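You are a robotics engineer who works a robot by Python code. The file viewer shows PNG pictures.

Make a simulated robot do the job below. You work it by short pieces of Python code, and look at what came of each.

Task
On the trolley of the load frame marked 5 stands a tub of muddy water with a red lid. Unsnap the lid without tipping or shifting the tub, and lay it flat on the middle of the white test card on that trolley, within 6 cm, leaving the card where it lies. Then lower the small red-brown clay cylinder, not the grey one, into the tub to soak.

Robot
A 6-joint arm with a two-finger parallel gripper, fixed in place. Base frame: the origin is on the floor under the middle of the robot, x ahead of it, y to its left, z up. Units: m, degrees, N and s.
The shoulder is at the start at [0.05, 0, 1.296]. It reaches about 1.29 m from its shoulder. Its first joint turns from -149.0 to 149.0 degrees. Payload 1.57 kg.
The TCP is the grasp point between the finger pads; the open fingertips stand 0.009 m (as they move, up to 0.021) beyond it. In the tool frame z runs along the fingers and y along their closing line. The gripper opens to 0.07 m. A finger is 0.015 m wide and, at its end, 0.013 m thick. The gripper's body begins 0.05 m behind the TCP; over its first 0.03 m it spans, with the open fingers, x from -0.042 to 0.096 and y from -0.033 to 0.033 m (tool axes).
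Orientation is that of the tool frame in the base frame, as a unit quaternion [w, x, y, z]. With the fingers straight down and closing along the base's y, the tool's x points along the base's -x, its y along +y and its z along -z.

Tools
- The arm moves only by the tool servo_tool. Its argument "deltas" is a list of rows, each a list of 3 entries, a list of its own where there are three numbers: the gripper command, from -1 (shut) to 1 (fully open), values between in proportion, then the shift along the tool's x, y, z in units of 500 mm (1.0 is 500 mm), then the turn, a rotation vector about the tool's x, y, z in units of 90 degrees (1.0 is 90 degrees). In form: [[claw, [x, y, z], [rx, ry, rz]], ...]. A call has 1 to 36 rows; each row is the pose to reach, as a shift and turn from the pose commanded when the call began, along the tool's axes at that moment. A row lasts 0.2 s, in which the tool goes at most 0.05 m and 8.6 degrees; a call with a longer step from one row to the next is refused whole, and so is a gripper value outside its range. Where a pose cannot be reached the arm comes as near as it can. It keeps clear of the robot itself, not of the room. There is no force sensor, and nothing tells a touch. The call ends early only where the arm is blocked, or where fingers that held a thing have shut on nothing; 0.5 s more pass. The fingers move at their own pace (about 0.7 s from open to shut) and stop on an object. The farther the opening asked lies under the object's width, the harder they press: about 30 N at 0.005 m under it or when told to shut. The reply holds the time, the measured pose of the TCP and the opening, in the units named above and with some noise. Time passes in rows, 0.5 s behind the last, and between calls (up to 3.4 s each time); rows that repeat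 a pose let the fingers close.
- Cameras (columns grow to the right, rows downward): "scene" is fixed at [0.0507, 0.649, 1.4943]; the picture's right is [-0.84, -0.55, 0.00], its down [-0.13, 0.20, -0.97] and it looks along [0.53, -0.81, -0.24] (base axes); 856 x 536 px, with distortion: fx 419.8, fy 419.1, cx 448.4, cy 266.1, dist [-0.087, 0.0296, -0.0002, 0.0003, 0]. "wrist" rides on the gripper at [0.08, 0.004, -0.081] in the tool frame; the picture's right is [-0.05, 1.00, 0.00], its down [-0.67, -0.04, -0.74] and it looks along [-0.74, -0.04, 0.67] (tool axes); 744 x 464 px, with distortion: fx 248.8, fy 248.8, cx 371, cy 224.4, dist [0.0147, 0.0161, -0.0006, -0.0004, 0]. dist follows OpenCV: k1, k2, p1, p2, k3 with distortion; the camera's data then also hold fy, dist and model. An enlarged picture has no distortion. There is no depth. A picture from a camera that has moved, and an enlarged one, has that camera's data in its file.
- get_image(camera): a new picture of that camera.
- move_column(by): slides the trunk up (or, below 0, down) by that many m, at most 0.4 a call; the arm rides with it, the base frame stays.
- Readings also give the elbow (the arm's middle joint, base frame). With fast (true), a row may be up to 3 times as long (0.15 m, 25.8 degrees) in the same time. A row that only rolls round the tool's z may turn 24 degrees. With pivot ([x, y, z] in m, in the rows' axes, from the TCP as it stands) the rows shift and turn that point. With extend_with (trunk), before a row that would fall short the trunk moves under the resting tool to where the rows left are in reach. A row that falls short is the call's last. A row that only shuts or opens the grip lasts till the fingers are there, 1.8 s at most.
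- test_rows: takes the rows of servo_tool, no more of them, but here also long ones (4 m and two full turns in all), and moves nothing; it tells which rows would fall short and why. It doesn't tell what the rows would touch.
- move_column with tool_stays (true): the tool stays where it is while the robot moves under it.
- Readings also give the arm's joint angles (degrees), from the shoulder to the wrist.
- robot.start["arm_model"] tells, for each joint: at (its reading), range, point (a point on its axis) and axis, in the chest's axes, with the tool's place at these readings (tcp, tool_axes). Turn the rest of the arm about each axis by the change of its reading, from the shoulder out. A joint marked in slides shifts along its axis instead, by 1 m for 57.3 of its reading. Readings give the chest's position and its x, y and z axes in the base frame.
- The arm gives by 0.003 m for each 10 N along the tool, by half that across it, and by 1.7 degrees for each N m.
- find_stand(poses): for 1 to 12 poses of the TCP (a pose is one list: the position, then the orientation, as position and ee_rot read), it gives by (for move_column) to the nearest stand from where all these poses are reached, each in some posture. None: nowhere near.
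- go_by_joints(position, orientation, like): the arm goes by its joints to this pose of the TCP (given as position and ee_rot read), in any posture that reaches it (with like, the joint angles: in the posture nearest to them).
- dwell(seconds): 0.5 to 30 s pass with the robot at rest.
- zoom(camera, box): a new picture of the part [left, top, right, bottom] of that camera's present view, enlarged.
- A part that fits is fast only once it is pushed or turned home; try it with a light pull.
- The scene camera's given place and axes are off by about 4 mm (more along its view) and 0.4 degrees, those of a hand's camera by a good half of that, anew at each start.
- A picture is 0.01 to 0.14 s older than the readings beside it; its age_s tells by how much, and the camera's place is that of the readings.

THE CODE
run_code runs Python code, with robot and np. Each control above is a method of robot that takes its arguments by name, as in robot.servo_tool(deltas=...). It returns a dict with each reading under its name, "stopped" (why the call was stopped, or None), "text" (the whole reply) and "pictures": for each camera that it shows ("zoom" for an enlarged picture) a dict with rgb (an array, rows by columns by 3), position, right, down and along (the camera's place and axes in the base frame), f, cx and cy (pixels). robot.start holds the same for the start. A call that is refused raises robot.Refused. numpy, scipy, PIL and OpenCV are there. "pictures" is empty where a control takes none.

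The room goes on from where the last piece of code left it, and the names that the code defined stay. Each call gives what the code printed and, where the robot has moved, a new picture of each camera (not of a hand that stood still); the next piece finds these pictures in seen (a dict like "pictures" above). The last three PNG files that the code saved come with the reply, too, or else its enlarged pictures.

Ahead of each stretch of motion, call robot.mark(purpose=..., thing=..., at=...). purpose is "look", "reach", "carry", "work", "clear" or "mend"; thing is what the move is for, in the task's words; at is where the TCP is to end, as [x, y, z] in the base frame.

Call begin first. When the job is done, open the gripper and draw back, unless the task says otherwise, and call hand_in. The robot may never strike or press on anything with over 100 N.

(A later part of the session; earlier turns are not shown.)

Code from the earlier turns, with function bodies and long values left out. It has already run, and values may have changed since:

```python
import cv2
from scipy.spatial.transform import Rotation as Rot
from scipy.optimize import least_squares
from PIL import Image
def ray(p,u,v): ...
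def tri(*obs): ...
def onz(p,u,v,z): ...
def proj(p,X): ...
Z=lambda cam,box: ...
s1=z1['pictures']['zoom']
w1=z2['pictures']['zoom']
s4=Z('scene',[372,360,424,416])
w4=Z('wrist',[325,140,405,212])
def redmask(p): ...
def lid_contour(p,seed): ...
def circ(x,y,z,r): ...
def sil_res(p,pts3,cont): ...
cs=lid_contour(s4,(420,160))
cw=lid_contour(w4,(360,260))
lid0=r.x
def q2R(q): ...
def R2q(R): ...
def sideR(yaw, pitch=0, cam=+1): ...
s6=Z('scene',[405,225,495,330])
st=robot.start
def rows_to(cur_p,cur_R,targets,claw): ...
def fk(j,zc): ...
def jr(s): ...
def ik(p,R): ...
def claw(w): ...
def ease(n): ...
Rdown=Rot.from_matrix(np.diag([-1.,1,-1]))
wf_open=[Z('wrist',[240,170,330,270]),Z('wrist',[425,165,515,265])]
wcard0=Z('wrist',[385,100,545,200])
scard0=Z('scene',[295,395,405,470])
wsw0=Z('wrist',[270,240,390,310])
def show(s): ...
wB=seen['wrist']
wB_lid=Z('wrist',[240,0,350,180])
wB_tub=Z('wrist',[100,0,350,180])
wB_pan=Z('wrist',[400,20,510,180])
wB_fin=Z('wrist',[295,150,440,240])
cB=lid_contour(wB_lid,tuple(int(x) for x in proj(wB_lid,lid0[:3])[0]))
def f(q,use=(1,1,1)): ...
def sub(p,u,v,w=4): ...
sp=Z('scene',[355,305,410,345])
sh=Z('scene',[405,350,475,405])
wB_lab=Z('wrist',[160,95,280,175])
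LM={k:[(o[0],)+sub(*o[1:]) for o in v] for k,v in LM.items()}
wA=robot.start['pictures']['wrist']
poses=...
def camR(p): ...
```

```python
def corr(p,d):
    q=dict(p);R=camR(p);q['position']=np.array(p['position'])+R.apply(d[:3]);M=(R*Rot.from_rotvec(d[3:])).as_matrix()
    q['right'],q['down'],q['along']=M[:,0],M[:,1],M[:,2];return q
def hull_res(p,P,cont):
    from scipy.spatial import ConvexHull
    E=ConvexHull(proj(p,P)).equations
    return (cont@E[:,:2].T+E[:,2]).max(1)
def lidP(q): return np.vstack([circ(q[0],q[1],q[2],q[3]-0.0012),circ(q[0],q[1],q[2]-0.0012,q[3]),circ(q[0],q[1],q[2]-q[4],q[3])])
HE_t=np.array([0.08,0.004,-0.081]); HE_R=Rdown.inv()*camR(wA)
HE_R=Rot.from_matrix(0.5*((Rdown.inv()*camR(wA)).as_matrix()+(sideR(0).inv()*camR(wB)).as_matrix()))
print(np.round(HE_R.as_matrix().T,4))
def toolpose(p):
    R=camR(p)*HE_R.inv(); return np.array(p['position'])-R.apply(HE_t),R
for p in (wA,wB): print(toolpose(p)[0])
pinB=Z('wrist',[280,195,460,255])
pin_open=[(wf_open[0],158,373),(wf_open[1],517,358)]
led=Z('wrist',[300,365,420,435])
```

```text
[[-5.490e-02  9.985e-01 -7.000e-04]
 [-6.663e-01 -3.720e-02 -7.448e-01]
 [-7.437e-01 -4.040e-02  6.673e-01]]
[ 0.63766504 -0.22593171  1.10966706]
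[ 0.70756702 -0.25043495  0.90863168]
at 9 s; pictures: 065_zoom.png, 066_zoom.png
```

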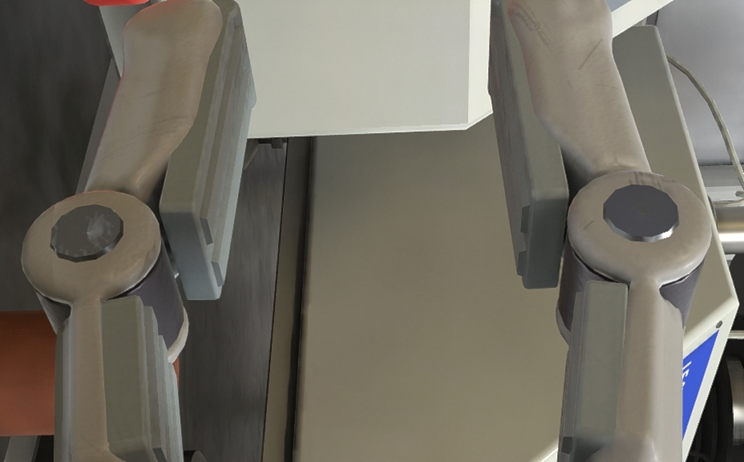

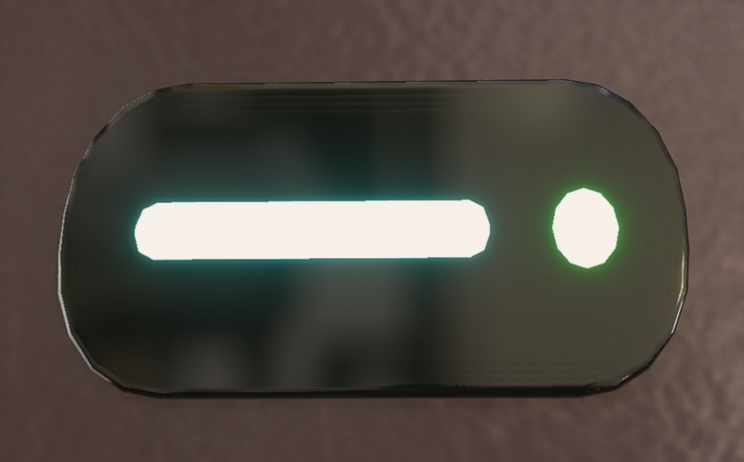

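```python
TP={'A':(np.array([0.6368,-0.2256,1.1098]),Rdown),'B':(np.array([0.7065,-0.2500,0.9072]),sideR(0))}
SIL=[('S',s4,cs),('A',w4,cw),('B',wB_lid,cB)]
FING={ # view: (width, [(cam,pic,u,v,side)])
'A':(0.07,[('A',wf_open[0],158,373,-1),('A',wf_open[1],517,358,1),('S',s6,356,426,1),('S',s6,456,377,-1)]),
'B':(0.0297,[('B',pinB,87,231,-1),('B',pinB,641,210,1),('S',sh,343,165,1),('S',sh,344,320,-1)])}
LED=[('B','B',led,586,228),('B','S',sh,477,294),('A','S',s6,421,324)]
def setcam(p,pos,R):
    q=dict(p);M=R.as_matrix();q['position']=pos;q['right'],q['down'],q['along']=M[:,0],M[:,1],M[:,2];return q
def BA(verbose=True):
    names=list(LM);views=list(TP);fv=list(FING)
    def unpack(x):
        d={};i=0
        d['S']=x[0:6];d['H']=x[6:12];i=12
        d['V']={v:x[i+6*k:i+6*k+6] for k,v in enumerate(views)};i+=6*len(views)
        d['lid']=x[i:i+5];i+=5
        d['pin']=x[i:i+2];i+=2
        d['F']={v:x[i+2*k:i+2*k+2] for k,v in enumerate(fv)};i+=2*len(fv)
        d['led']=x[i:i+3];i+=3
        d['L']={n:x[i+3*k:i+3*k+3] for k,n in enumerate(names)}
        d['T']={v:(TP[v][0]+d['V'][v][:3],Rot.from_rotvec(d['V'][v][3:])*TP[v][1]) for v in views}
        d['ht']=HE_t+d['H'][:3];d['hR']=HE_R*Rot.from_rotvec(d['H'][3:])
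        d['C']={v:(d['T'][v][0]+d['T'][v][1].apply(d['ht']),d['T'][v][1]*d['hR']) for v in views}
        c=corr(s4,d['S']);d['C']['S']=(c['position'],camR(c))
        return d
    def res(x):
        d=unpack(x);r=[]
        cam=lambda v,p:setcam(p,*d['C'][v])
        r+=list(d['S']/np.array([.003,.003,.006,.005,.005,.005]))+list(d['H']/np.array([.002]*3+[.003]*3))
        for v in views: r+=list(d['V'][v]/np.array([.0007]*3+[.002]*3))
        for n in names:
            for v,p,u,w in LM[n]: r+=list((proj(cam(v,p),d['L'][n])[0]-[u,w])/1.0)
        for v,p,c in SIL: r+=list(hull_res(cam(v,p),lidP(d['lid']),c[::3])/3)
        for tv in fv:
            r.append(d['F'][tv][0]/0.0005)
            for v,p,u,w,sd in FING[tv][1]:
                X=d['T'][tv][0]+d['T'][tv][1].apply([d['pin'][0],sd*((FING[tv][0]+d['F'][tv][0])/2+d['pin'][1]),d['F'][tv][1]])
                r+=list((proj(cam(v,p),X)[0]-[u,w])/1.5)
        for tv,v,p,u,w in LED:
            r+=list((proj(cam(v,p),d['T'][tv][0]+d['T'][tv][1].apply(d['led']))[0]-[u,w])/1.5)
        return np.array(r)
    x0=np.concatenate([np.zeros(12+6*len(views)),[0.823,-0.247,0.858,0.052,0.009],[0.009,0.011]]+[[0,-0.015] for v in fv]+[[0.03,0.01,-0.07]]+[tri(*[o[1:] for o in LM[n]])[0] for n in names])
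    r=least_squares(res,x0,x_scale=0.001)
    d=unpack(r.x);sd=np.sqrt(np.diag(np.linalg.inv(r.jac.T@r.jac)))
    if verbose:
        np.set_printoptions(precision=4,suppress=True)
        print('rms',np.sqrt(np.mean(r.fun**2)),'max',np.abs(r.fun).max())
        for k in ('S','H','V','lid','pin','F','led'): print(k,d[k])
        print('sd lid',sd[12+6*len(views):17+6*len(views)],'sd H',sd[6:12])
        for n in names: print(n,d['L'][n])
    return d
D=BA()
```

```text
rms 0.3128111614683036 max 1.5504373927863166
S [ 0.0036 -0.0017  0.0035  0.0015 -0.0006 -0.0023]
H [-0.0008  0.0011 -0.0006 -0.0024  0.0005 -0.0012]
V {'A': array([ 0.0001,  0.0002,  0.0001, -0.0007,  0.0006, -0.0003]), 'B': array([ 0.    ,  0.    , -0.0002, -0.0003, -0.0008, -0.0016])}
lid [ 0.8228 -0.2475  0.8601  0.0521  0.0086]
pin [0.0095 0.0106]
F {'A': array([ 0.0001, -0.0297]), 'B': array([-0.0001, -0.0184])}
led [ 0.0223  0.0064 -0.0747]
sd lid [0.0011 0.0008 0.0009 0.0002 0.0003] sd H [0.001  0.0002 0.0009 0.0019 0.0019 0.0013]
UP_BL [ 0.9021 -0.2363  0.9649]
UP_BR [ 0.9022 -0.2643  0.9649]
UP_TL [ 0.9071 -0.2362  0.9711]
DN_BL [ 0.9023 -0.2784  0.9649]
DN_BR [ 0.9022 -0.3063  0.9649]
SW_BL [ 0.9084 -0.3283  0.9728]
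SW_TL [ 0.9398 -0.3281  1.0115]
SW_BR [ 0.9082 -0.3782  0.9728]
LB_T [ 0.7776 -0.2326  0.8278]
LB_B [ 0.7797 -0.2334  0.7878]
C1 [0.9157 0.0374 0.76  ]
C2 [0.7676 0.0323 0.7599]
C3 [ 0.923  -0.1727  0.76  ]
C4 [ 0.7749 -0.1778  0.7599]
MP_T [ 0.8755 -0.1704  0.8947]
MP_B [ 0.8751 -0.1703  0.8683]
at 9 s; pictures: none, as the robot has not moved
```

```python
C=lambda v,p:setcam(p,*D['C'][v])
def tangent_r(p,u,v,c):
    o,d=ray(p,u,v);t=((c[:2]-o[:2])@d[:2])/(d[:2]@d[:2]);X=o+t*d
    return round(float(np.linalg.norm(X[:2]-c[:2])),4),round(float(X[2]),4)
L=D['lid']
pb=C('B',wB_tub)
for uv in [(468,43),(300,67),(160,87),(540,420),(400,419),(280,416),(495,15),(520,15),(570,433)]: print(uv,tangent_r(pb,*uv,L))
print('table edge',[onz(pb,*uv,0.7595) for uv in [(0,177),(228,461)]],[onz(C('A',w1),*uv,0.7595) for uv in [(0,84),(520,60)]],[onz(C('A',wcard0),*uv,0.7595) for uv in [(10,112),(740,73)]])
print('machine face bottom/top',[ (lambda o,d:o+d*(0.8757-o[0])/d[0])(*ray(C('A',w1),*uv)) for uv in [(100,379),(680,356)]],[(lambda o,d:o+d*(0.8757-o[0])/d[0])(*ray(C('B',wB_pan),*uv)) for uv in [(200,10),(193,450)]])
# fingers in tool frame
TC=lambda p:setcam(p,D['ht'],D['hR'])
def ony(p,u,v,y):
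    o,d=ray(p,u,v);return o+d*(y-o[1])/d[1]
def onx(p,u,v,x):
    o,d=ray(p,u,v);return o+d*(x-o[0])/d[0]
pf=TC(wB_fin)
print('tips',onx(pf,203,96,0.0065),onx(pf,220,108,0.0075),onx(pf,241,220,-0.0075),onx(pf,548,80,0.0065),onx(pf,533,92,0.0075),onx(pf,529,210,-0.0075),onx(pf,160,95,0.006),onx(pf,610,74,0.006))
print('open',onx(TC(wf_open[0]),385,71,0.0065),onx(TC(wf_open[0]),400,80,0.0075),onx(TC(wf_open[0]),438,186,-0.0075),ony(TC(wf_open[0]),438,186,-0.035),ony(TC(wf_open[0]),400,80,-0.035))
e1=Z('wrist',[250,0,320,45]);e2=Z('wrist',[275,130,345,178]);e3=Z('wrist',[255,60,335,115])
```

```text
(468, 43) (0.0479, 0.8435)
(300, 67) (0.0455, 0.7993)
(160, 87) (0.0434, 0.761)
(540, 420) (0.0481, 0.8436)
(400, 419) (0.0458, 0.799)
(280, 416) (0.0432, 0.7603)
(495, 15) (0.0527, 0.8521)
(520, 15) (0.0523, 0.8581)
(570, 433) (0.0524, 0.8529)
table edge [array([ 0.7733, -0.2079,  0.7595]), array([ 0.7729, -0.2806,  0.7595])] [array([ 0.7737, -0.4051,  0.7595]), array([ 0.775 , -0.1798,  0.7595])] [array([ 0.7737, -0.2053,  0.7595]), array([0.7733, 0.0708, 0.7595])]
machine face bottom/top [array([ 0.8757, -0.3732,  0.8392]), array([ 0.8757, -0.1117,  0.8393])] [array([ 0.8757, -0.2157,  0.93  ]), array([ 0.8757, -0.3638,  0.9302])]
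tips [ 0.0065 -0.0169  0.0211] [ 0.0075 -0.0147  0.0177] [-0.0075 -0.015   0.019 ] [0.0065 0.0163 0.0212] [0.0075 0.0146 0.018 ] [-0.0075  0.0147  0.0187] [ 0.006  -0.0213  0.0223] [0.006  0.0224 0.0224]
open [ 0.0065 -0.0377  0.0096] [ 0.0075 -0.0352  0.0069] [-0.0075 -0.0355  0.007 ] [-0.0064 -0.035   0.0059] [ 0.0079 -0.035   0.0064]
at 9 s; pictures: 067_zoom.png, 068_zoom.png, 069_zoom.png
```

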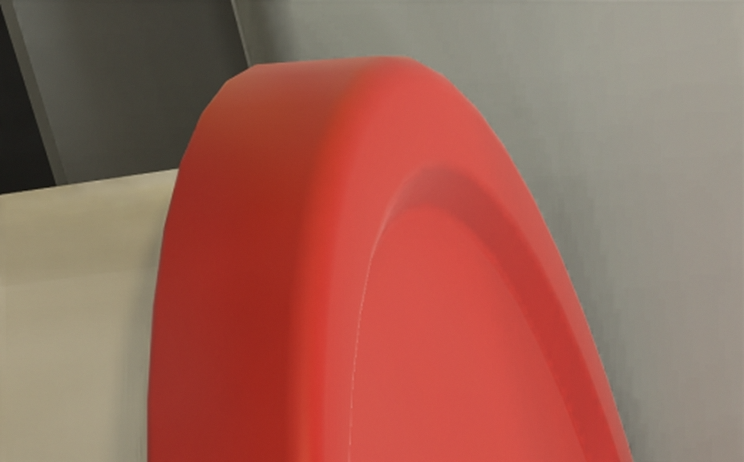

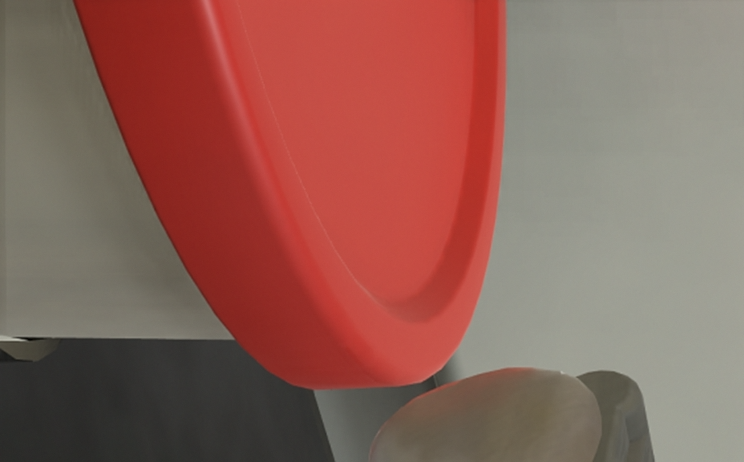

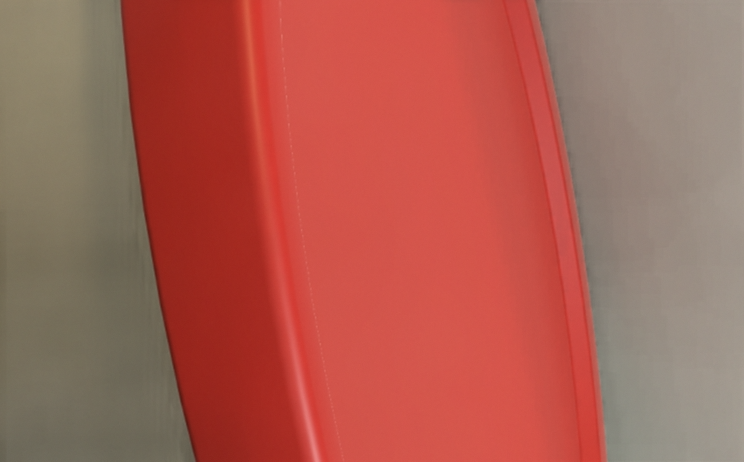

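```python
s=robot.move_column(by=-0.0512);show(s)
cmd_p=np.array([0.7065,-0.2500,0.8558]);cmd_R=sideR(0)
def go(targets,w,**kw):
    global cmd_p,cmd_R
    cl=[claw(x) for x in w] if hasattr(w,'__len__') else claw(w)
    s=robot.servo_tool(deltas=rows_to(cmd_p,cmd_R,targets,cl),**kw);show(s)
    cmd_p,cmd_R=np.array(targets[-1][0]),targets[-1][1]
    return s
def line(p,n,R=None):
    p=np.array(p,float);return [(cmd_p+(p-cmd_p)*t,cmd_R) for t in ease(n)]
def col(by):
    global cmd_p
    s=robot.move_column(by=by);show(s);cmd_p=cmd_p+[0,0,by];return s
robot.mark(purpose='reach',thing='red lid of the tub',at=[0.7534,-0.2475,0.8558])
s=go(line([0.745,-0.2475,0.8558],5),0.024)
```

```text
{'clock': 10.6, 'position': [0.7064, -0.2483, 0.8563], 'ee_rot': [0.501, 0.499, 0.5, 0.501], 'width': 0.0291, 'joint angles': [27.9, 0.0, 1.6, 1.4, 90.4, -27.9, -0.3], 'chest position': [-0.0002, 0.0013, 0.8562], 'stopped': None}
{'clock': 11.9, 'position': [0.7429, -0.2478, 0.855], 'ee_rot': [0.5, 0.5, 0.499, 0.501], 'width': 0.0241, 'joint angles': [26.0, 0.0, 2.5, 2.3, 90.3, -25.9, -0.3], 'chest position': [-0.0002, 0.0013, 0.8562], 'stopped': None}
at 12 s; pictures: scene, wrist
```

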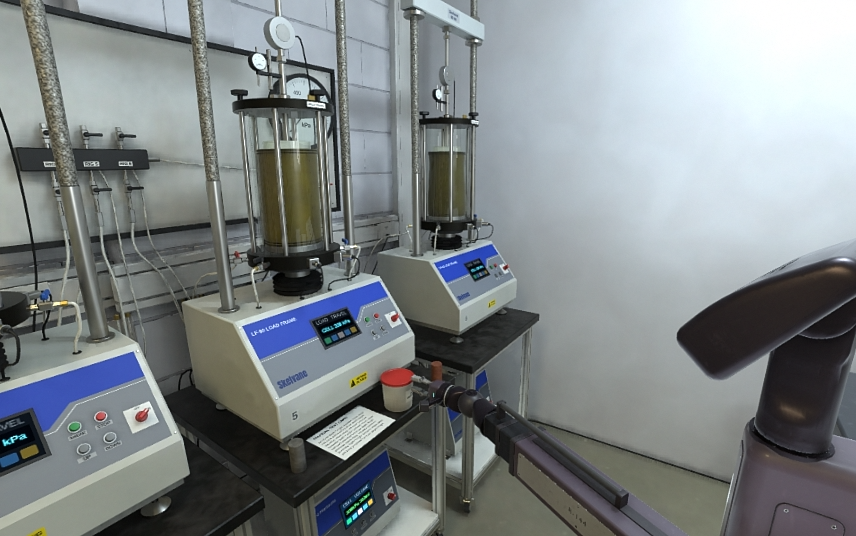

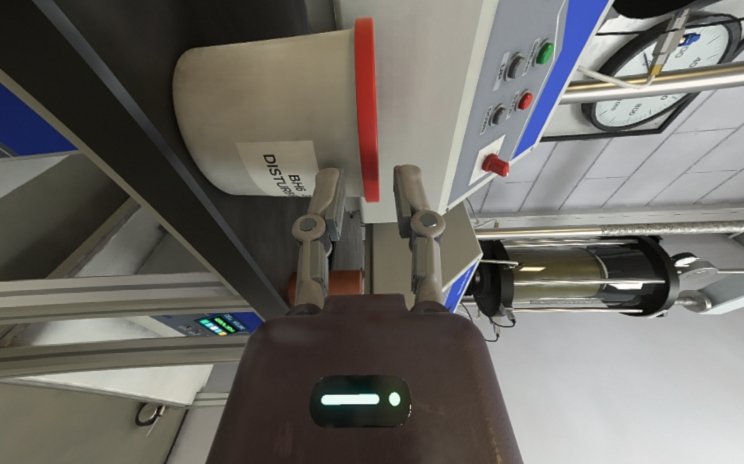

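```python
wC=seen['wrist'];print(toolpose(wC)[0])
wC_lid=Z('wrist',[330,10,410,210])
wC_pan=Z('wrist',[450,30,570,195])
wC_lab=Z('wrist',[225,120,345,200])
wC_fin=Z('wrist',[285,150,455,250])
sC=Z('scene',[385,360,455,415])
for n,p in (('a',wC_pan),('b',wC_fin)): Image.fromarray(p['rgb']).save(n+'.png')
Image.fromarray(sC['rgb']).save('c.png')
```

```text
[ 0.7444 -0.2487  0.856 ]
at 12 s; pictures: a.png, b.png, c.png
```

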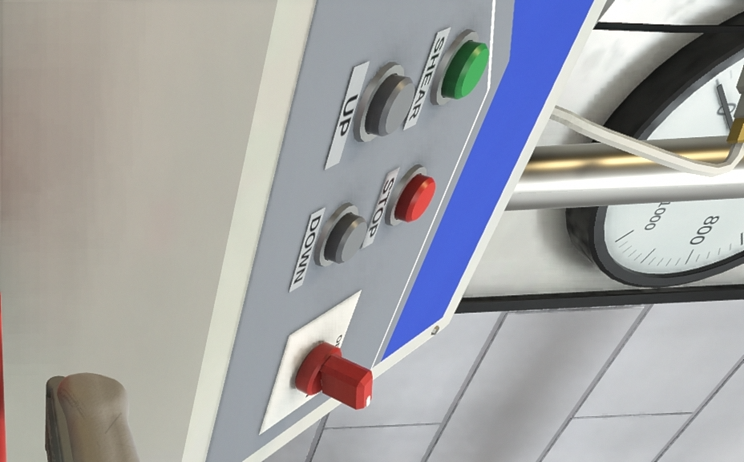

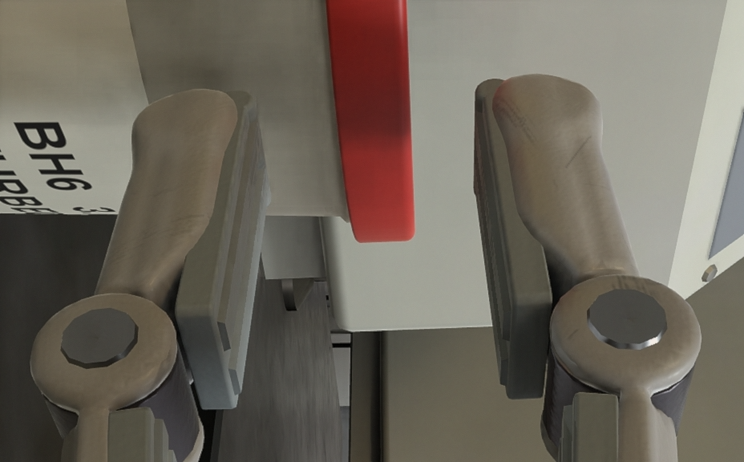

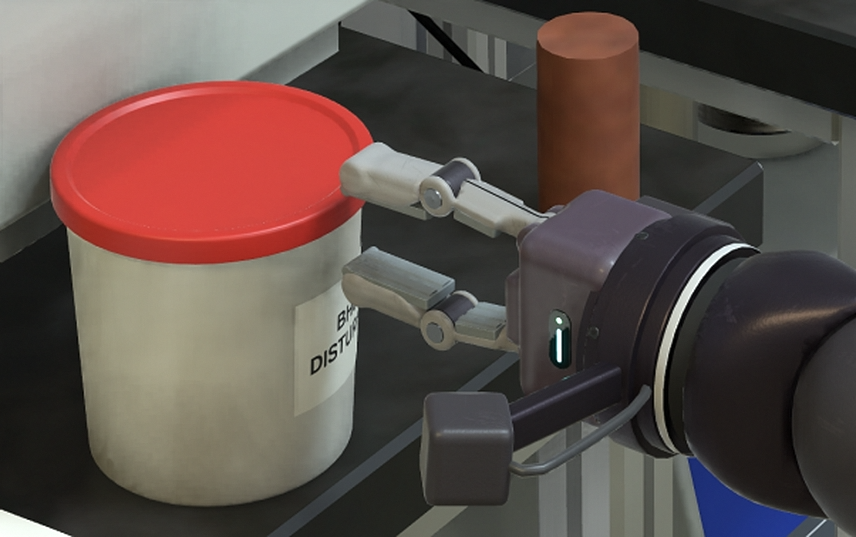

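```python
TP['C']=(np.array([0.7442,-0.2480,0.8557]),sideR(0))
Cc=lambda p:setcam(p,TP['C'][0]+TP['C'][1].apply(D['ht']),TP['C'][1]*D['hR'])
for n,uv in {'UP_BL':(354,68),'UP_BR':(324,170),'UP_TL':(369,61),'DN_BL':(311,214),'DN_BR':(289,292),'SW_BL':(288,335),'SW_TL':(361,289),'SW_BR':(259,434)}.items():
    print(n,proj(Cc(wC_pan),D['L'][n]),sub(wC_pan,*uv)[1:])
    LM[n].append(('C',)+sub(wC_pan,*uv))
for n in ('LB_T','LB_B'):
    uv=proj(Cc(wC_lab),D['L'][n])[0]
    g=cv2.cvtColor(wC_lab['rgb'],cv2.COLOR_RGB2GRAY)
    c=cv2.cornerSubPix(g,np.array([[uv]],np.float32),(14,14),(-1,-1),(3,40,0.01))[0,0]
    print(n,uv,c); LM[n].append(('C',wC_lab,float(c[0]),float(c[1])))
cC=lid_contour(wC_lid,tuple(int(x) for x in proj(Cc(wC_lid),L[:3]-[0,0,0.004])[0]))
SIL.append(('C',wC_lid,cC))
FING['C']=(0.024,[('C',wC_fin,99,336,-1),('C',wC_fin,627,317,1),('S',sC,431,199,1),('S',sC,434,333,-1)])
LED.append(('C','S',sC,559,320))
D=BA()
print(D['T']['C'][0],D['T']['C'][1].inv().apply(D['lid'][:3]-D['T']['C'][0]))
L=D['lid']
pc=C('C',wC_fin)
for uv in [(358,241),(385,241),(410,239),(340,216),(280,216),(10,214)]: print(uv,tangent_r(pc,*uv,L))
pf=TC(wC_fin)
print('tips',onx(pf,240,91,0.0065),onx(pf,490,79,0.0065),onx(pf,200,89,0.0065),onx(pf,535,74,0.0065),onx(pf,269,200,-0.0075),onx(pf,474,190,-0.0075))
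e1=Z('wrist',[330,155,410,210]);e2=Z('wrist',[320,10,400,55])
Image.fromarray(wC_lab['rgb']).save('a.png');Image.fromarray(e1['rgb']).save('b.png');Image.fromarray(e2['rgb']).save('c.png')
```

```text
UP_BL [[353.1271  68.6457]] (353.7143859863281, 66.77473449707031)
UP_BR [[323.6593 170.6717]] (323.7964172363281, 169.4663848876953)
UP_TL [[368.767  61.973]] (368.7230529785156, 60.22414779663086)
DN_BL [[310.5271 215.2085]] (311.0, 214.0)
DN_BR [[288.2391 292.9357]] (288.4082946777344, 291.77685546875)
SW_BL [[289.0309 335.9047]] (288.98162841796875, 335.46630859375)
SW_TL [[361.4911 289.8564]] (361.2654724121094, 289.1880187988281)
SW_BR [[259.0142 435.3703]] (258.28704833984375, 434.5791931152344)
LB_T [526.6967 116.7873] [526.8928 117.3069]
LB_B [ 91.3243 134.1832] [ 88.3116 134.5686]
rms 0.30970607675847794 max 1.467256496338327
S [ 0.0042 -0.0019  0.0039  0.0013 -0.0012 -0.0028]
H [-0.0008  0.0011 -0.0005 -0.0027  0.0007 -0.0012]
V {'A': array([ 0.0001,  0.0002,  0.0001, -0.001 ,  0.0011, -0.0001]), 'B': array([-0.0002,  0.0001, -0.0001, -0.0001, -0.0002, -0.001 ]), 'C': array([ 0.0002, -0.0001, -0.0001, -0.0001, -0.001 , -0.0012])}
lid [ 0.8226 -0.2474  0.8602  0.052   0.0087]
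pin [0.0096 0.0107]
F {'A': array([-0.0001, -0.0297]), 'B': array([-0.0003, -0.0183]), 'C': array([ 0.0004, -0.018 ])}
led [ 0.0224  0.0064 -0.0746]
sd lid [0.0009 0.0008 0.0006 0.0002 0.0002] sd H [0.0009 0.0002 0.0009 0.0018 0.0017 0.0012]
UP_BL [ 0.902  -0.2361  0.9649]
UP_BR [ 0.9021 -0.2641  0.9649]
UP_TL [ 0.907 -0.236  0.971]
DN_BL [ 0.9021 -0.2782  0.9649]
DN_BR [ 0.9021 -0.3061  0.9649]
SW_BL [ 0.9083 -0.3281  0.9727]
SW_TL [ 0.9398 -0.328   1.0115]
SW_BR [ 0.9084 -0.3782  0.9727]
LB_T [ 0.7774 -0.2325  0.8278]
LB_B [ 0.7796 -0.2333  0.7877]
C1 [0.9153 0.0375 0.76  ]
C2 [0.7673 0.0323 0.76  ]
C3 [ 0.9228 -0.1726  0.76  ]
C4 [ 0.7746 -0.1777  0.76  ]
MP_T [ 0.8753 -0.1703  0.8947]
MP_B [ 0.8749 -0.1702  0.8683]
[ 0.7444 -0.2481  0.8556] [0.0008 0.0045 0.0782]
(358, 241) (0.052, 0.8516)
(385, 241) (0.0522, 0.8558)
(410, 239) (0.052, 0.8597)
(340, 216) (0.048, 0.8489)
(280, 216) (0.0477, 0.8395)
(10, 214) (0.0456, 0.7965)
tips [ 0.0065 -0.0143  0.0215] [0.0065 0.014  0.0216] [ 0.0065 -0.0189  0.0222] [0.0065 0.0191 0.0222] [-0.0075 -0.0126  0.0188] [-0.0075  0.0122  0.0191]
at 12 s; pictures: a.png, b.png, c.png
```

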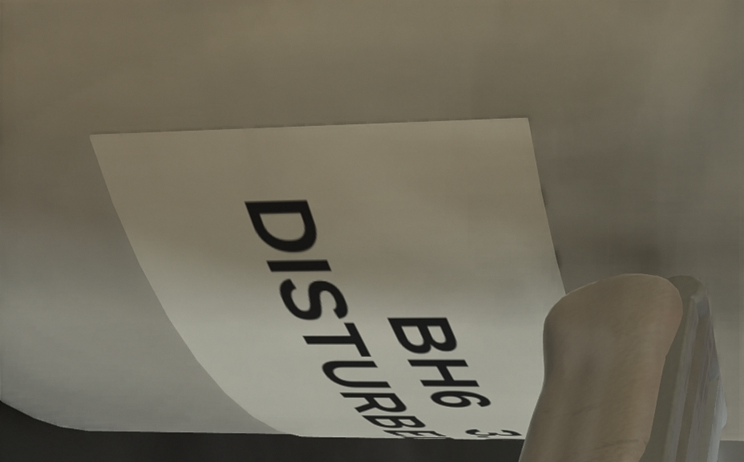

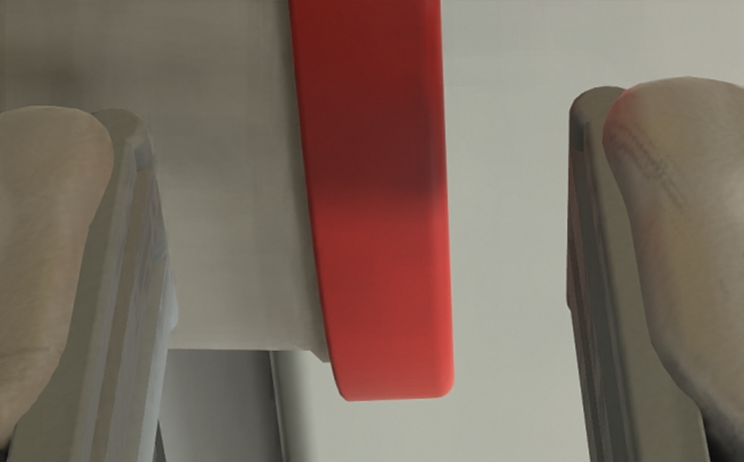

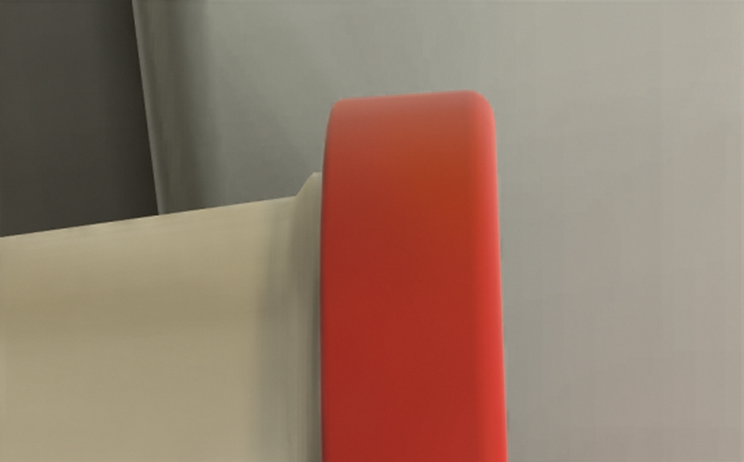

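```python
s=go(line(cmd_p+[0.0083,0.0007,0],3),[0.024,0.020,0.016])
def lid_in_tool(init=None,show_=True):
    p=Z('wrist',[320,5,420,225]);return p
def locate(guess_p,guess_R):
    # tool pose from the panel's labels and the tub label's place in the tool frame
    out={}
    cam=lambda p,x:setcam(p,guess_p+x[:3]+(Rot.from_rotvec(x[3:])*guess_R).apply(D['ht']),Rot.from_rotvec(x[3:])*guess_R*D['hR'])
    obs=[]
    for n in ['UP_BL','UP_BR','DN_BL','DN_BR','SW_BL','SW_TL','SW_BR','LB_T','LB_B']:
        uv=proj(cam(wC,np.zeros(6)),D['L'][n])[0]
        if not(15<uv[0]<729 and 15<uv[1]<449): continue
        p=Z('wrist',[int(max(0,uv[0]-60)),int(max(0,uv[1]-37)),int(min(744,uv[0]+60)),int(min(464,uv[1]+37))])
        u=proj(cam(p,np.zeros(6)),D['L'][n])[0]
        g=cv2.cvtColor(p['rgb'],cv2.COLOR_RGB2GRAY)
        c=cv2.cornerSubPix(g,np.array([[u]],np.float32),(16,16) if n[0]=='L' else (9,9),(-1,-1),(3,40,0.01))[0,0]
        obs.append((n,p,c))
    r=least_squares(lambda x:np.concatenate([proj(cam(p,x),D['L'][n])[0]-c for n,p,c in obs]+[x/np.array([.002]*3+[.005]*3)]),np.zeros(6),x_scale=0.001,loss='soft_l1')
    print('tool',guess_p+r.x[:3],np.degrees(r.x[3:]),'res',np.round(r.fun[:-6],1))
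    return guess_p+r.x[:3],Rot.from_rotvec(r.x[3:])*guess_R
tp,tR=locate(np.array([0.7527,-0.2474,0.8556]),D['T']['C'][1])
print(tR.inv().apply(L[:3]-tp))
e1=Z('wrist',[325,155,415,225]);e2=Z('scene',[378,360,440,415])
Image.fromarray(e1['rgb']).save('a.png');Image.fromarray(e2['rgb']).save('b.png')
```

```text
{'clock': 12.8, 'position': [0.7531, -0.2458, 0.8552], 'ee_rot': [0.5, 0.5, 0.499, 0.501], 'width': 0.0163, 'joint angles': [25.4, 0.0, 2.8, 2.6, 90.2, -25.4, -0.2], 'chest position': [-0.0001, 0.0014, 0.8562], 'stopped': None}
tool [ 0.7527 -0.2474  0.8556] [ 0. -0.  0.] res [ 0.  0. -0. -0. -0. -0.  0. -0.  0. -0. -0.  0. -0.  0. -0.  0.  0.  0.]
[0.0001 0.0045 0.0699]
at 13 s; pictures: scene, wrist, a.png, b.png
```

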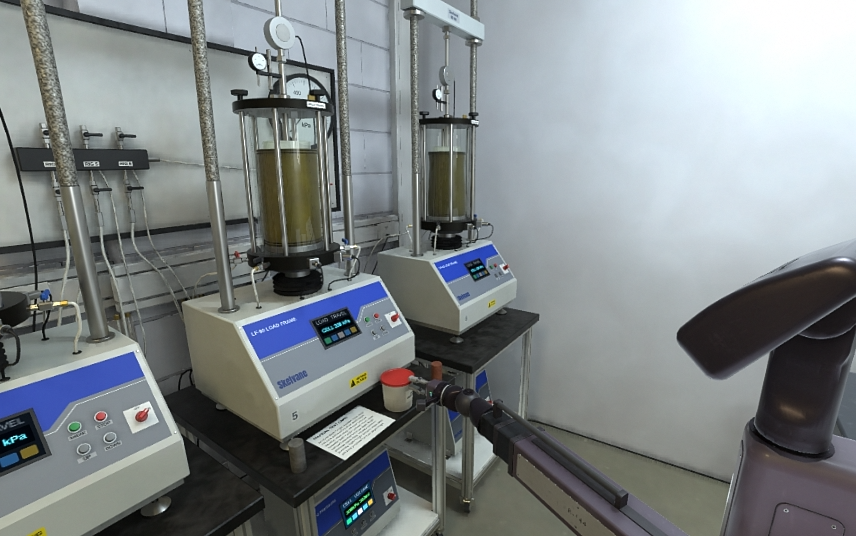

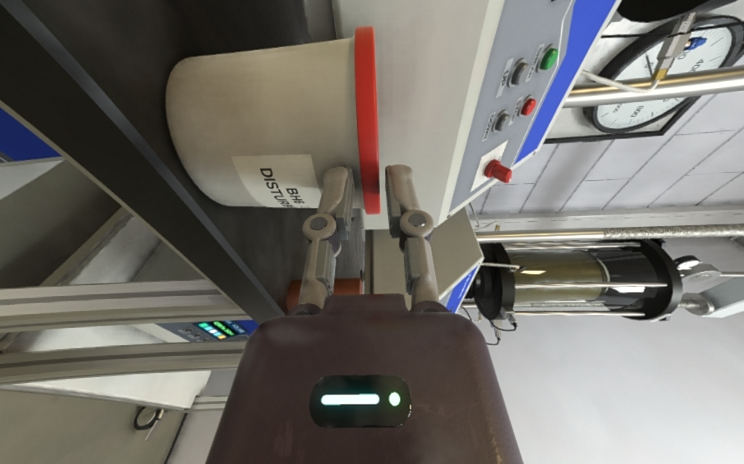

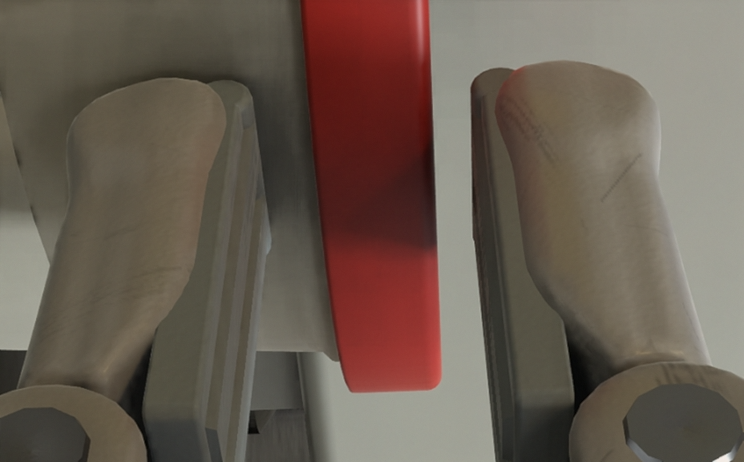

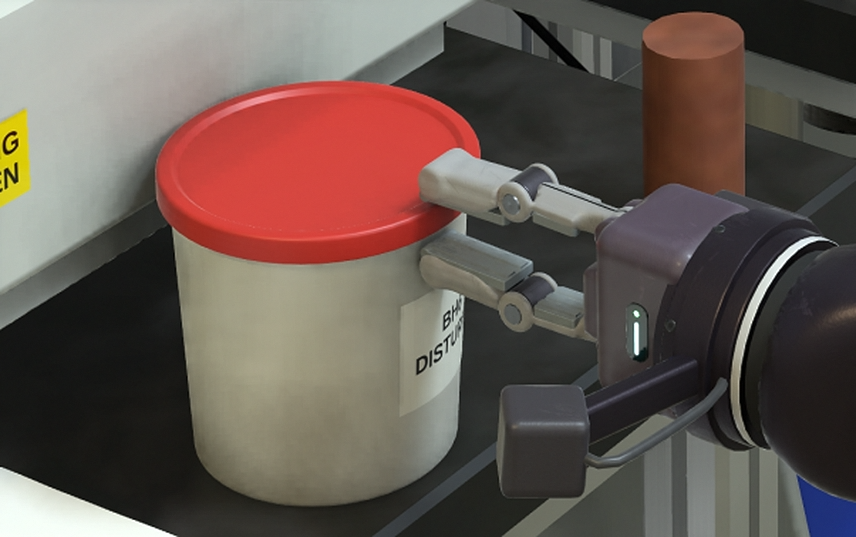

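```python
def lid_tool(init=(0,0.0045,0.07,0,0),seed=None,free=True):
    p=TC(Z('wrist',[300,5,440,235]))
    m=redmask(p);n,l,stt,cen=cv2.connectedComponentsWithStats(m);k=1+np.argmax(stt[1:,4]);ys,xs=np.where(l==k)
    c=lid_contour(p,(xs[0],ys[0]))
    P0=lidP([0,0,0,L[3],L[4]])
    def f(x):
        R=Rot.from_rotvec([x[3],0,x[4]])*sideR(0).inv()
        return hull_res(p,R.apply(P0)+x[:3],c)
    r=least_squares(f,np.array(init,float),x_scale=0.001,loss='soft_l1')
    print('lid top centre in tool',r.x[:3],'tilt',np.degrees(r.x[3:]),'rms',np.std(r.fun));return r.x,p
x,p=lid_tool()
cam=lambda p:setcam(p,tp+tR.apply(D['ht']),tR*D['hR'])
print(proj(cam(wC),D['L']['LB_T']), {k:v for k,v in wC.items() if k!='rgb'})
pp=Z('wrist',[450,30,570,195]);pl=Z('wrist',[220,120,340,200])
for q,ns in ((pp,['UP_BL','UP_BR','DN_BL','DN_BR','SW_BL','SW_TL','SW_BR']),(pl,['LB_T','LB_B'])):
    for n in ns:
        u=proj(cam(q),D['L'][n])[0]
        c=cv2.cornerSubPix(cv2.cvtColor(q['rgb'],cv2.COLOR_RGB2GRAY),np.array([[u]],np.float32),(6,6) if n[0]!='L' else (14,14),(-1,-1),(3,40,0.01))[0,0]
        print(n,u,c)
sD=Z('scene',[385,360,455,415])
Image.fromarray(np.clip(np.abs(sD['rgb'].astype(int)-sC['rgb'])*4,0,255).astype(np.uint8)).save('a.png')
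```

```text
lid top centre in tool [-0.0016  0.0048  0.0702] tilt [-0.1066 -0.0291] rms 0.32286835252107393
[[309.8299 150.7478]] {'position': array([ 0.6634, -0.1686,  0.8598]), 'right': array([-0.0011, -0.0533,  0.9986]), 'down': array([-0.7452, -0.6659, -0.0364]), 'along': array([ 0.6668, -0.7441, -0.039 ]), 'f': 248.8, 'cx': 371.0, 'cy': 224.4, 'fy': 248.8, 'dist': array([ 0.0147,  0.0161, -0.0006, -0.0004,  0.    ]), 'model': 'radial', 'age_s': 0.037}
UP_BL [363.1465  78.7964] [363.9302  84.7844]
UP_BR [331.7398 182.435 ] [332.5485 187.622 ]
DN_BL [318.101  227.3959] [318.101  227.3959]
DN_BR [294.5503 305.7017] [295.1388 310.4496]
SW_BL [294.7156 348.5867] [295.8875 352.9243]
SW_TL [367.9162 300.6661] [368.4908 305.0293]
SW_BR [262.9871 448.0051] [263.8788 451.8036]
LB_T [541.6278 176.6267] [541.6277 176.6266]
LB_B [ 85.5339 192.9857] [ 85.5339 192.9857]
at 13 s; pictures: a.png
```

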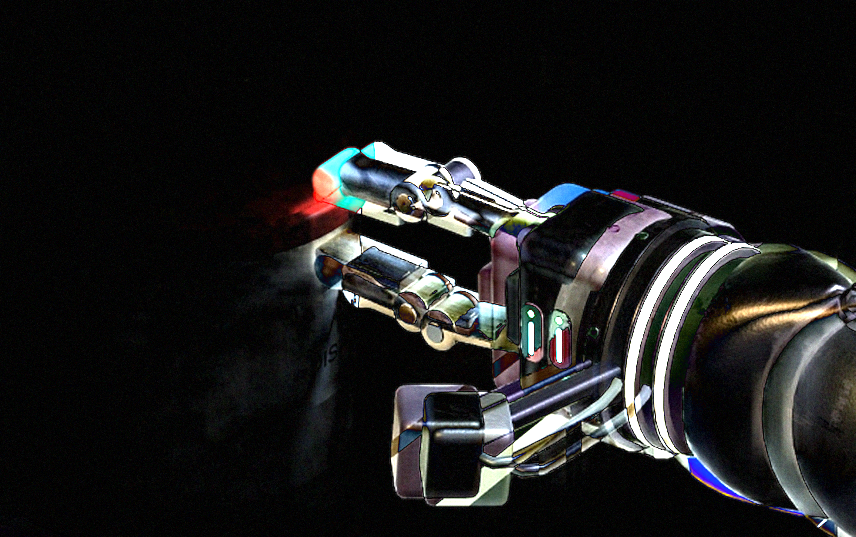

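```python
robot.mark(purpose='reach',thing='red lid of the tub',at=[0.7534,-0.247,0.8558])
tgt=cmd_p+[0.0006,-0.0007,0]
s=go([(tgt,cmd_R)]*4,[0.013,0.009,0.004,0.0])
x,p=lid_tool()
def scene_diff(ref=None,name='a.png'):
    q=Z('scene',[385,360,455,415]);ref=sC if ref is None else ref
    Image.fromarray(np.clip(np.abs(q['rgb'].astype(int)-ref['rgb'])*4,0,255).astype(np.uint8)).save(name);return q
sE=scene_diff()
e1=Z('wrist',[325,155,415,225]);Image.fromarray(e1['rgb']).save('b.png')
```

```text
{'clock': 14.4, 'position': [0.753, -0.2465, 0.8565], 'ee_rot': [0.501, 0.499, 0.499, 0.501], 'width': 0.0096, 'joint angles': [25.4, 0.0, 2.8, 2.6, 90.5, -25.4, -0.4], 'chest position': [-0.0004, 0.0014, 0.8562], 'stopped': None}
lid top centre in tool [-0.0035  0.0032  0.0856] tilt [-0.72   -0.2969] rms 2.3536795305268483
at 14 s; pictures: scene, wrist, a.png, b.png
```

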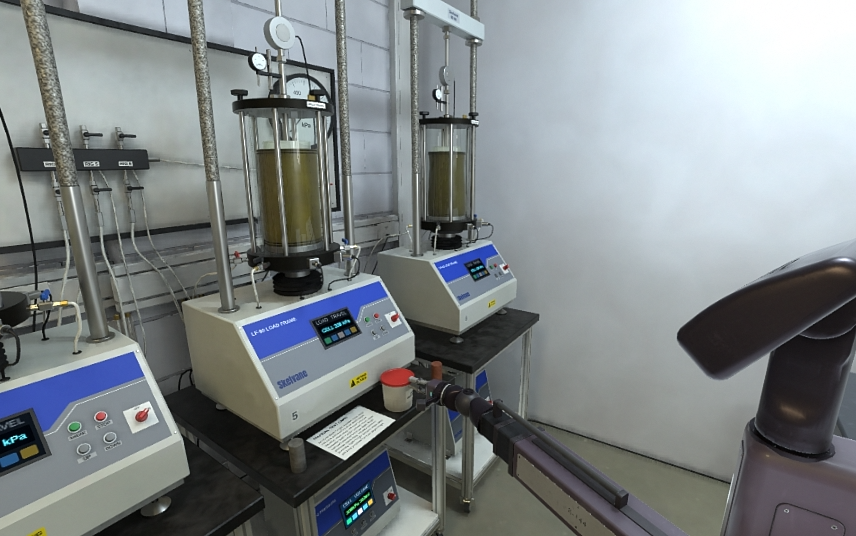

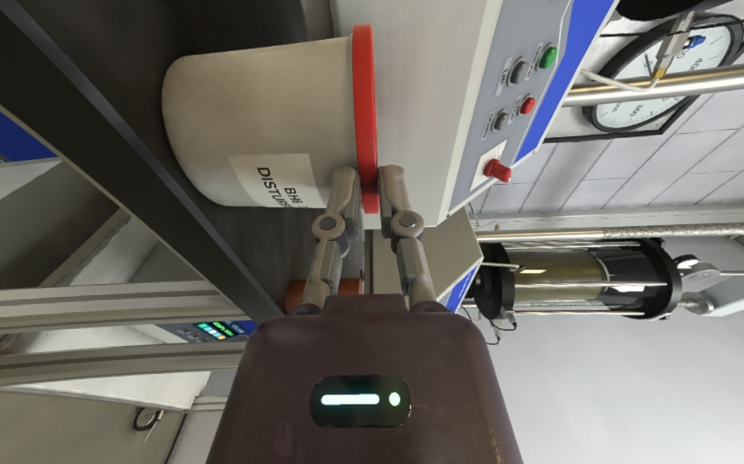

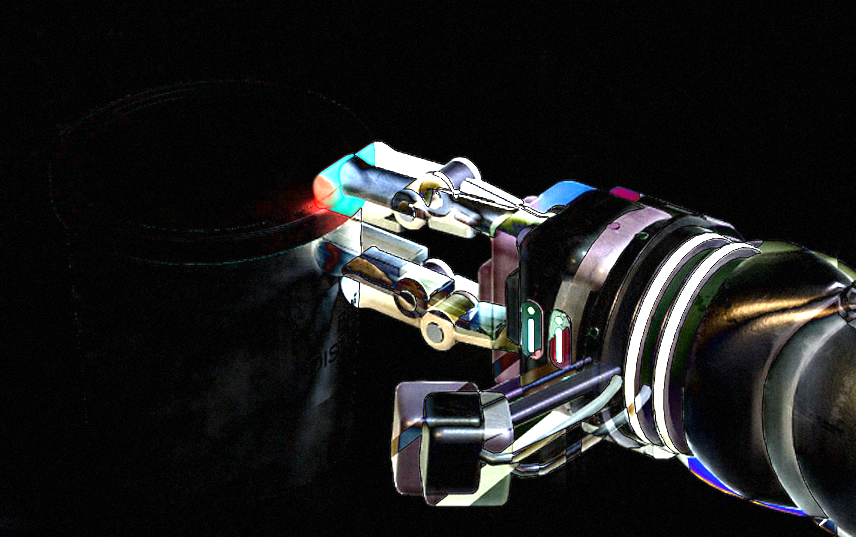

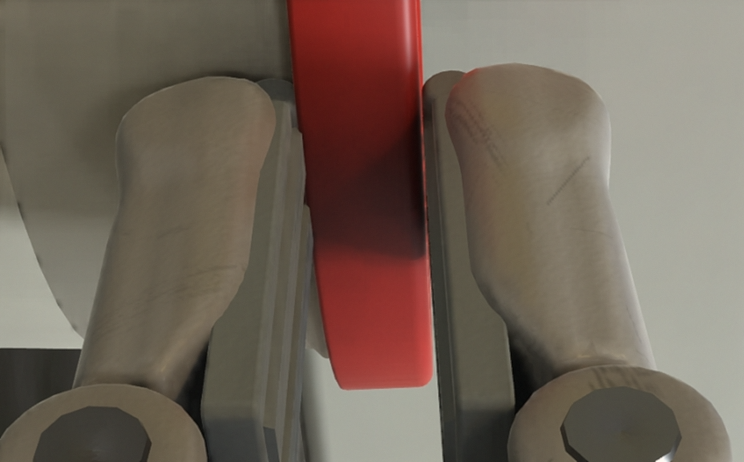

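```python
def lid_tool(init=(0,0.0045,0.07,0,0),box=[300,5,440,235]):
    p=TC(Z('wrist',box))
    m=redmask(p);m=cv2.morphologyEx(m,cv2.MORPH_CLOSE,np.ones((31,3),np.uint8))
    n,l,stt,cen=cv2.connectedComponentsWithStats(m);k=1+np.argmax(stt[1:,4]);ys,xs=np.where(l==k)
    mm=np.zeros_like(m);cv2.fillConvexPoly(mm,cv2.convexHull(np.stack([xs,ys],1).astype(np.int32)),1)
    c=max(cv2.findContours(mm,cv2.RETR_EXTERNAL,cv2.CHAIN_APPROX_NONE)[0],key=len)[::2,0].astype(float)
    P0=lidP([0,0,0,L[3],L[4]])
    def f(x):
        R=Rot.from_rotvec([x[3],0,x[4]])*sideR(0).inv()
        return hull_res(p,R.apply(P0)+x[:3],c)
    r=least_squares(f,np.array(init,float),x_scale=0.001,loss='soft_l1')
    print('lid top centre in tool',r.x[:3],'tilt',np.degrees(r.x[3:]),'rms',np.std(r.fun));return r.x,p
x,p=lid_tool()
robot.mark(purpose='work',thing='red lid of the tub (unsnap)',at=[0.7534,-0.247,0.872])
s=col(0.004)
x,p=lid_tool()
sF=scene_diff(sE);Image.fromarray(sF['rgb']).save('b.png')
e1=Z('wrist',[140,10,440,230]);Image.fromarray(e1['rgb']).save('c.png')
```

```text
lid top centre in tool [-0.0008  0.0038  0.0699] tilt [ 0.0106 -0.1647] rms 0.3995162921091157
{'clock': 14.9, 'position': [0.7541, -0.2458, 0.8563], 'ee_rot': [0.5, 0.5, 0.5, 0.501], 'width': 0.0096, 'joint angles': [25.4, 0.0, 2.8, 2.6, 90.1, -25.4, -0.1], 'chest position': [0.0005, 0.0001, 0.8579], 'stopped': None}
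lid top centre in tool [-0.0007  0.0033  0.0696] tilt [0.4419 0.0111] rms 0.3954566499730909
at 15 s; pictures: scene, wrist, a.png, b.png, c.png
```

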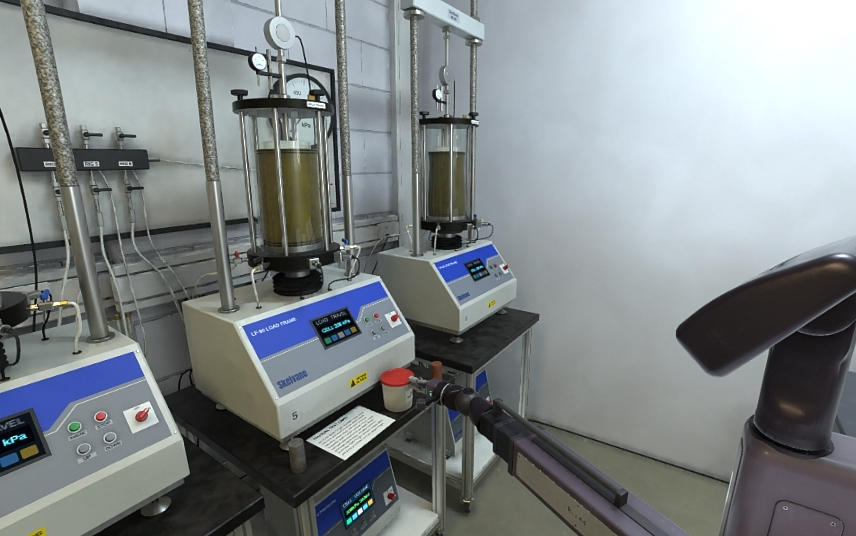

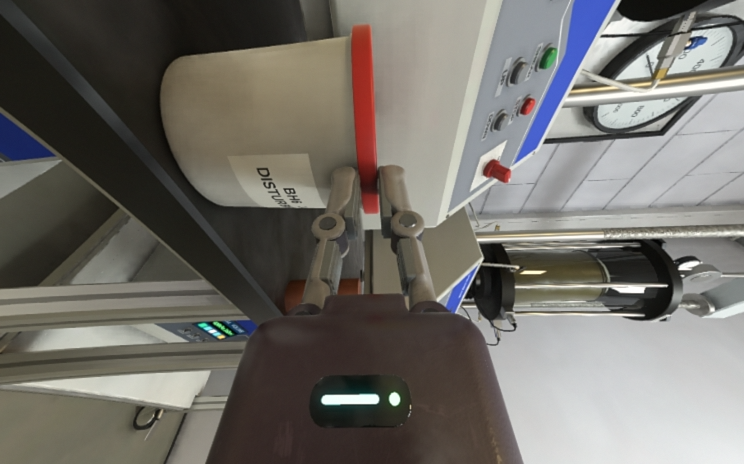

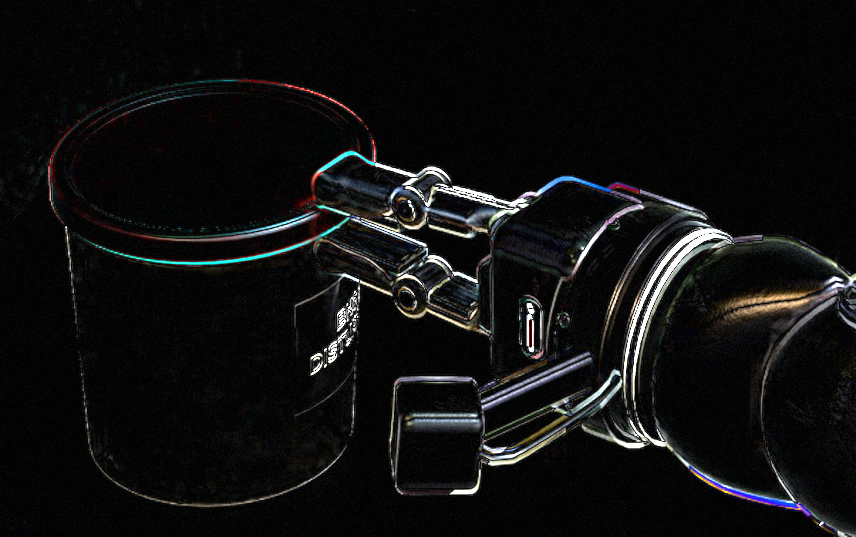

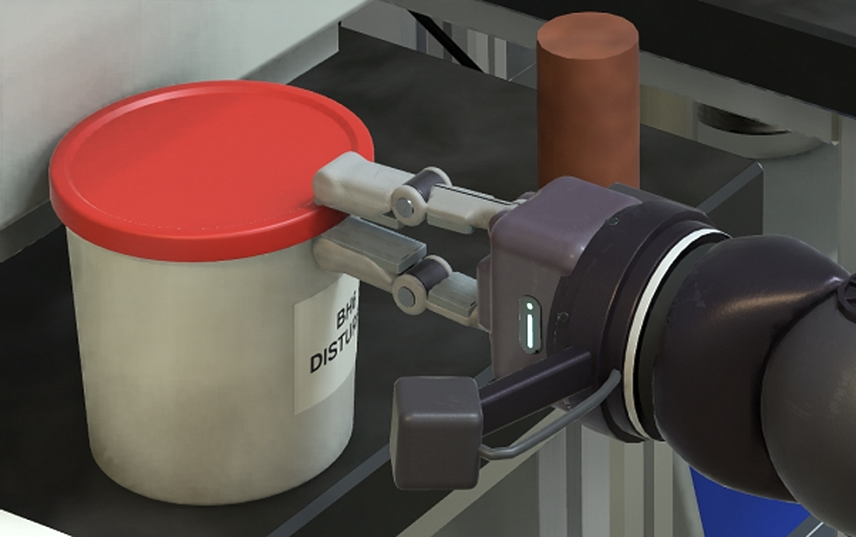

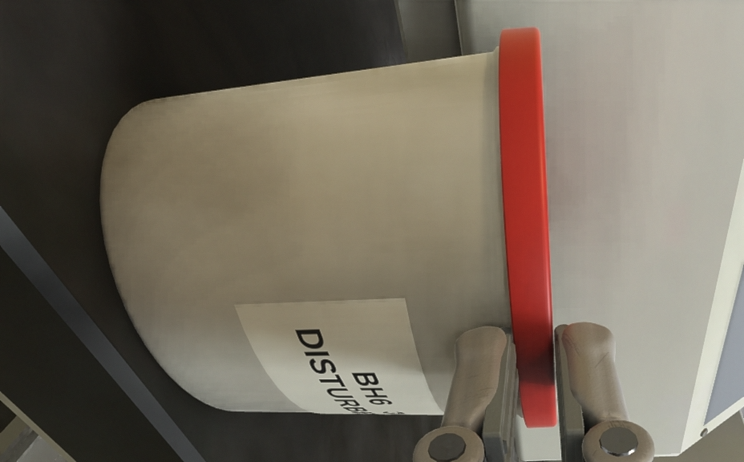

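```python
def shift(a,b,box):
    l,t,r,bt=box
    A=cv2.cvtColor(a['rgb'],cv2.COLOR_RGB2GRAY).astype(np.float32);B=cv2.cvtColor(b['rgb'],cv2.COLOR_RGB2GRAY).astype(np.float32)
    m=40;l0=max(0,l-m);t0=max(0,t-m)
    res=cv2.matchTemplate(B[t0:bt+m,l0:r+m],A[t:bt,l:r],cv2.TM_CCOEFF_NORMED)
    y,x=np.unravel_index(res.argmax(),res.shape)
    def pk(a,b,c): return 0.5*(a-c)/(a-2*b+c)
    dx=pk(*res[y,x-1:x+2]) if 0<x<res.shape[1]-1 else 0;dy=pk(*res[y-1:y+2,x]) if 0<y<res.shape[0]-1 else 0
    return np.round([(x+dx+l0-l)*0.325,(y+dy+t0-t)*0.325,res.max()],2)
def report(q):
    print('mm right/down: label',shift(sE,q,(290,325,352,420)),'base',shift(sE,q,(85,440,330,512)),'lid far',shift(sE,q,(42,100,130,235)),'lid near',shift(sE,q,(250,75,380,150)),'finger',shift(sE,q,(385,165,455,228)))
r_=robot.get_image(camera='wrist');print(r_.keys(),toolpose(r_['pictures']['wrist'])[0])
x,p=lid_tool()
sG=scene_diff(sE);report(sF);report(sG)
```

```text
dict_keys(['stopped', 'text', 'taken', 'pictures']) [ 0.7567 -0.248   0.8583]
lid top centre in tool [-0.0007  0.0033  0.0699] tilt [0.4288 0.0041] rms 0.3853581800508157
mm right/down: label [-0.04 -0.67  0.99] base [ 0.01 -0.32  1.  ] lid far [-0.23 -0.11  0.99] lid near [-0.06 -0.23  0.99] finger [-0.55 -1.27  0.98]
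mm right/down: label [-0.04 -0.67  0.99] base [ 0.01 -0.32  1.  ] lid far [-0.23 -0.11  0.99] lid near [-0.06 -0.23  0.99] finger [-0.55 -1.27  0.98]
at 15 s; pictures: a.png
```

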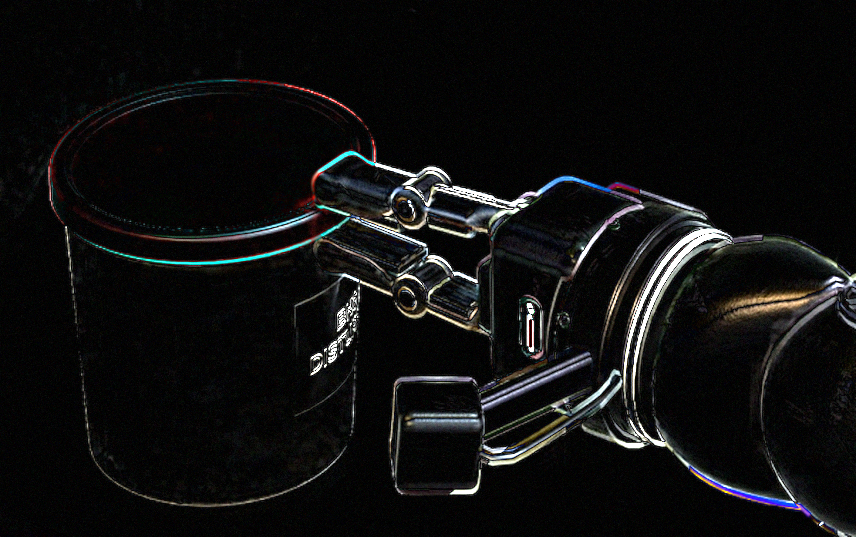

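```python
s=col(0.004)
x,p=lid_tool()
sG=scene_diff(sE);report(sG);Image.fromarray(sG['rgb']).save('b.png')
e1=Z('wrist',[140,10,440,230]);Image.fromarray(e1['rgb']).save('c.png')
```

```text
{'clock': 15.6, 'position': [0.7548, -0.2467, 0.8605], 'ee_rot': [0.499, 0.502, 0.5, 0.498], 'width': 0.0096, 'joint angles': [25.5, 0.0, 2.8, 2.6, 89.3, -25.4, 0.6], 'chest position': [0.0009, 0.0007, 0.8622], 'stopped': None}
lid top centre in tool [-0.0006  0.0027  0.0698] tilt [ 1.1711 -0.9157] rms 0.9493930048847233
mm right/down: label [ 2.18 -3.63  0.92] base [ 2.25 -1.42  0.98] lid far [ 0.64 -0.34  0.96] lid near [ 1.45 -1.68  0.94] finger [-0.16 -5.4   0.97]
at 16 s; pictures: scene, wrist, a.png, b.png, c.png
```

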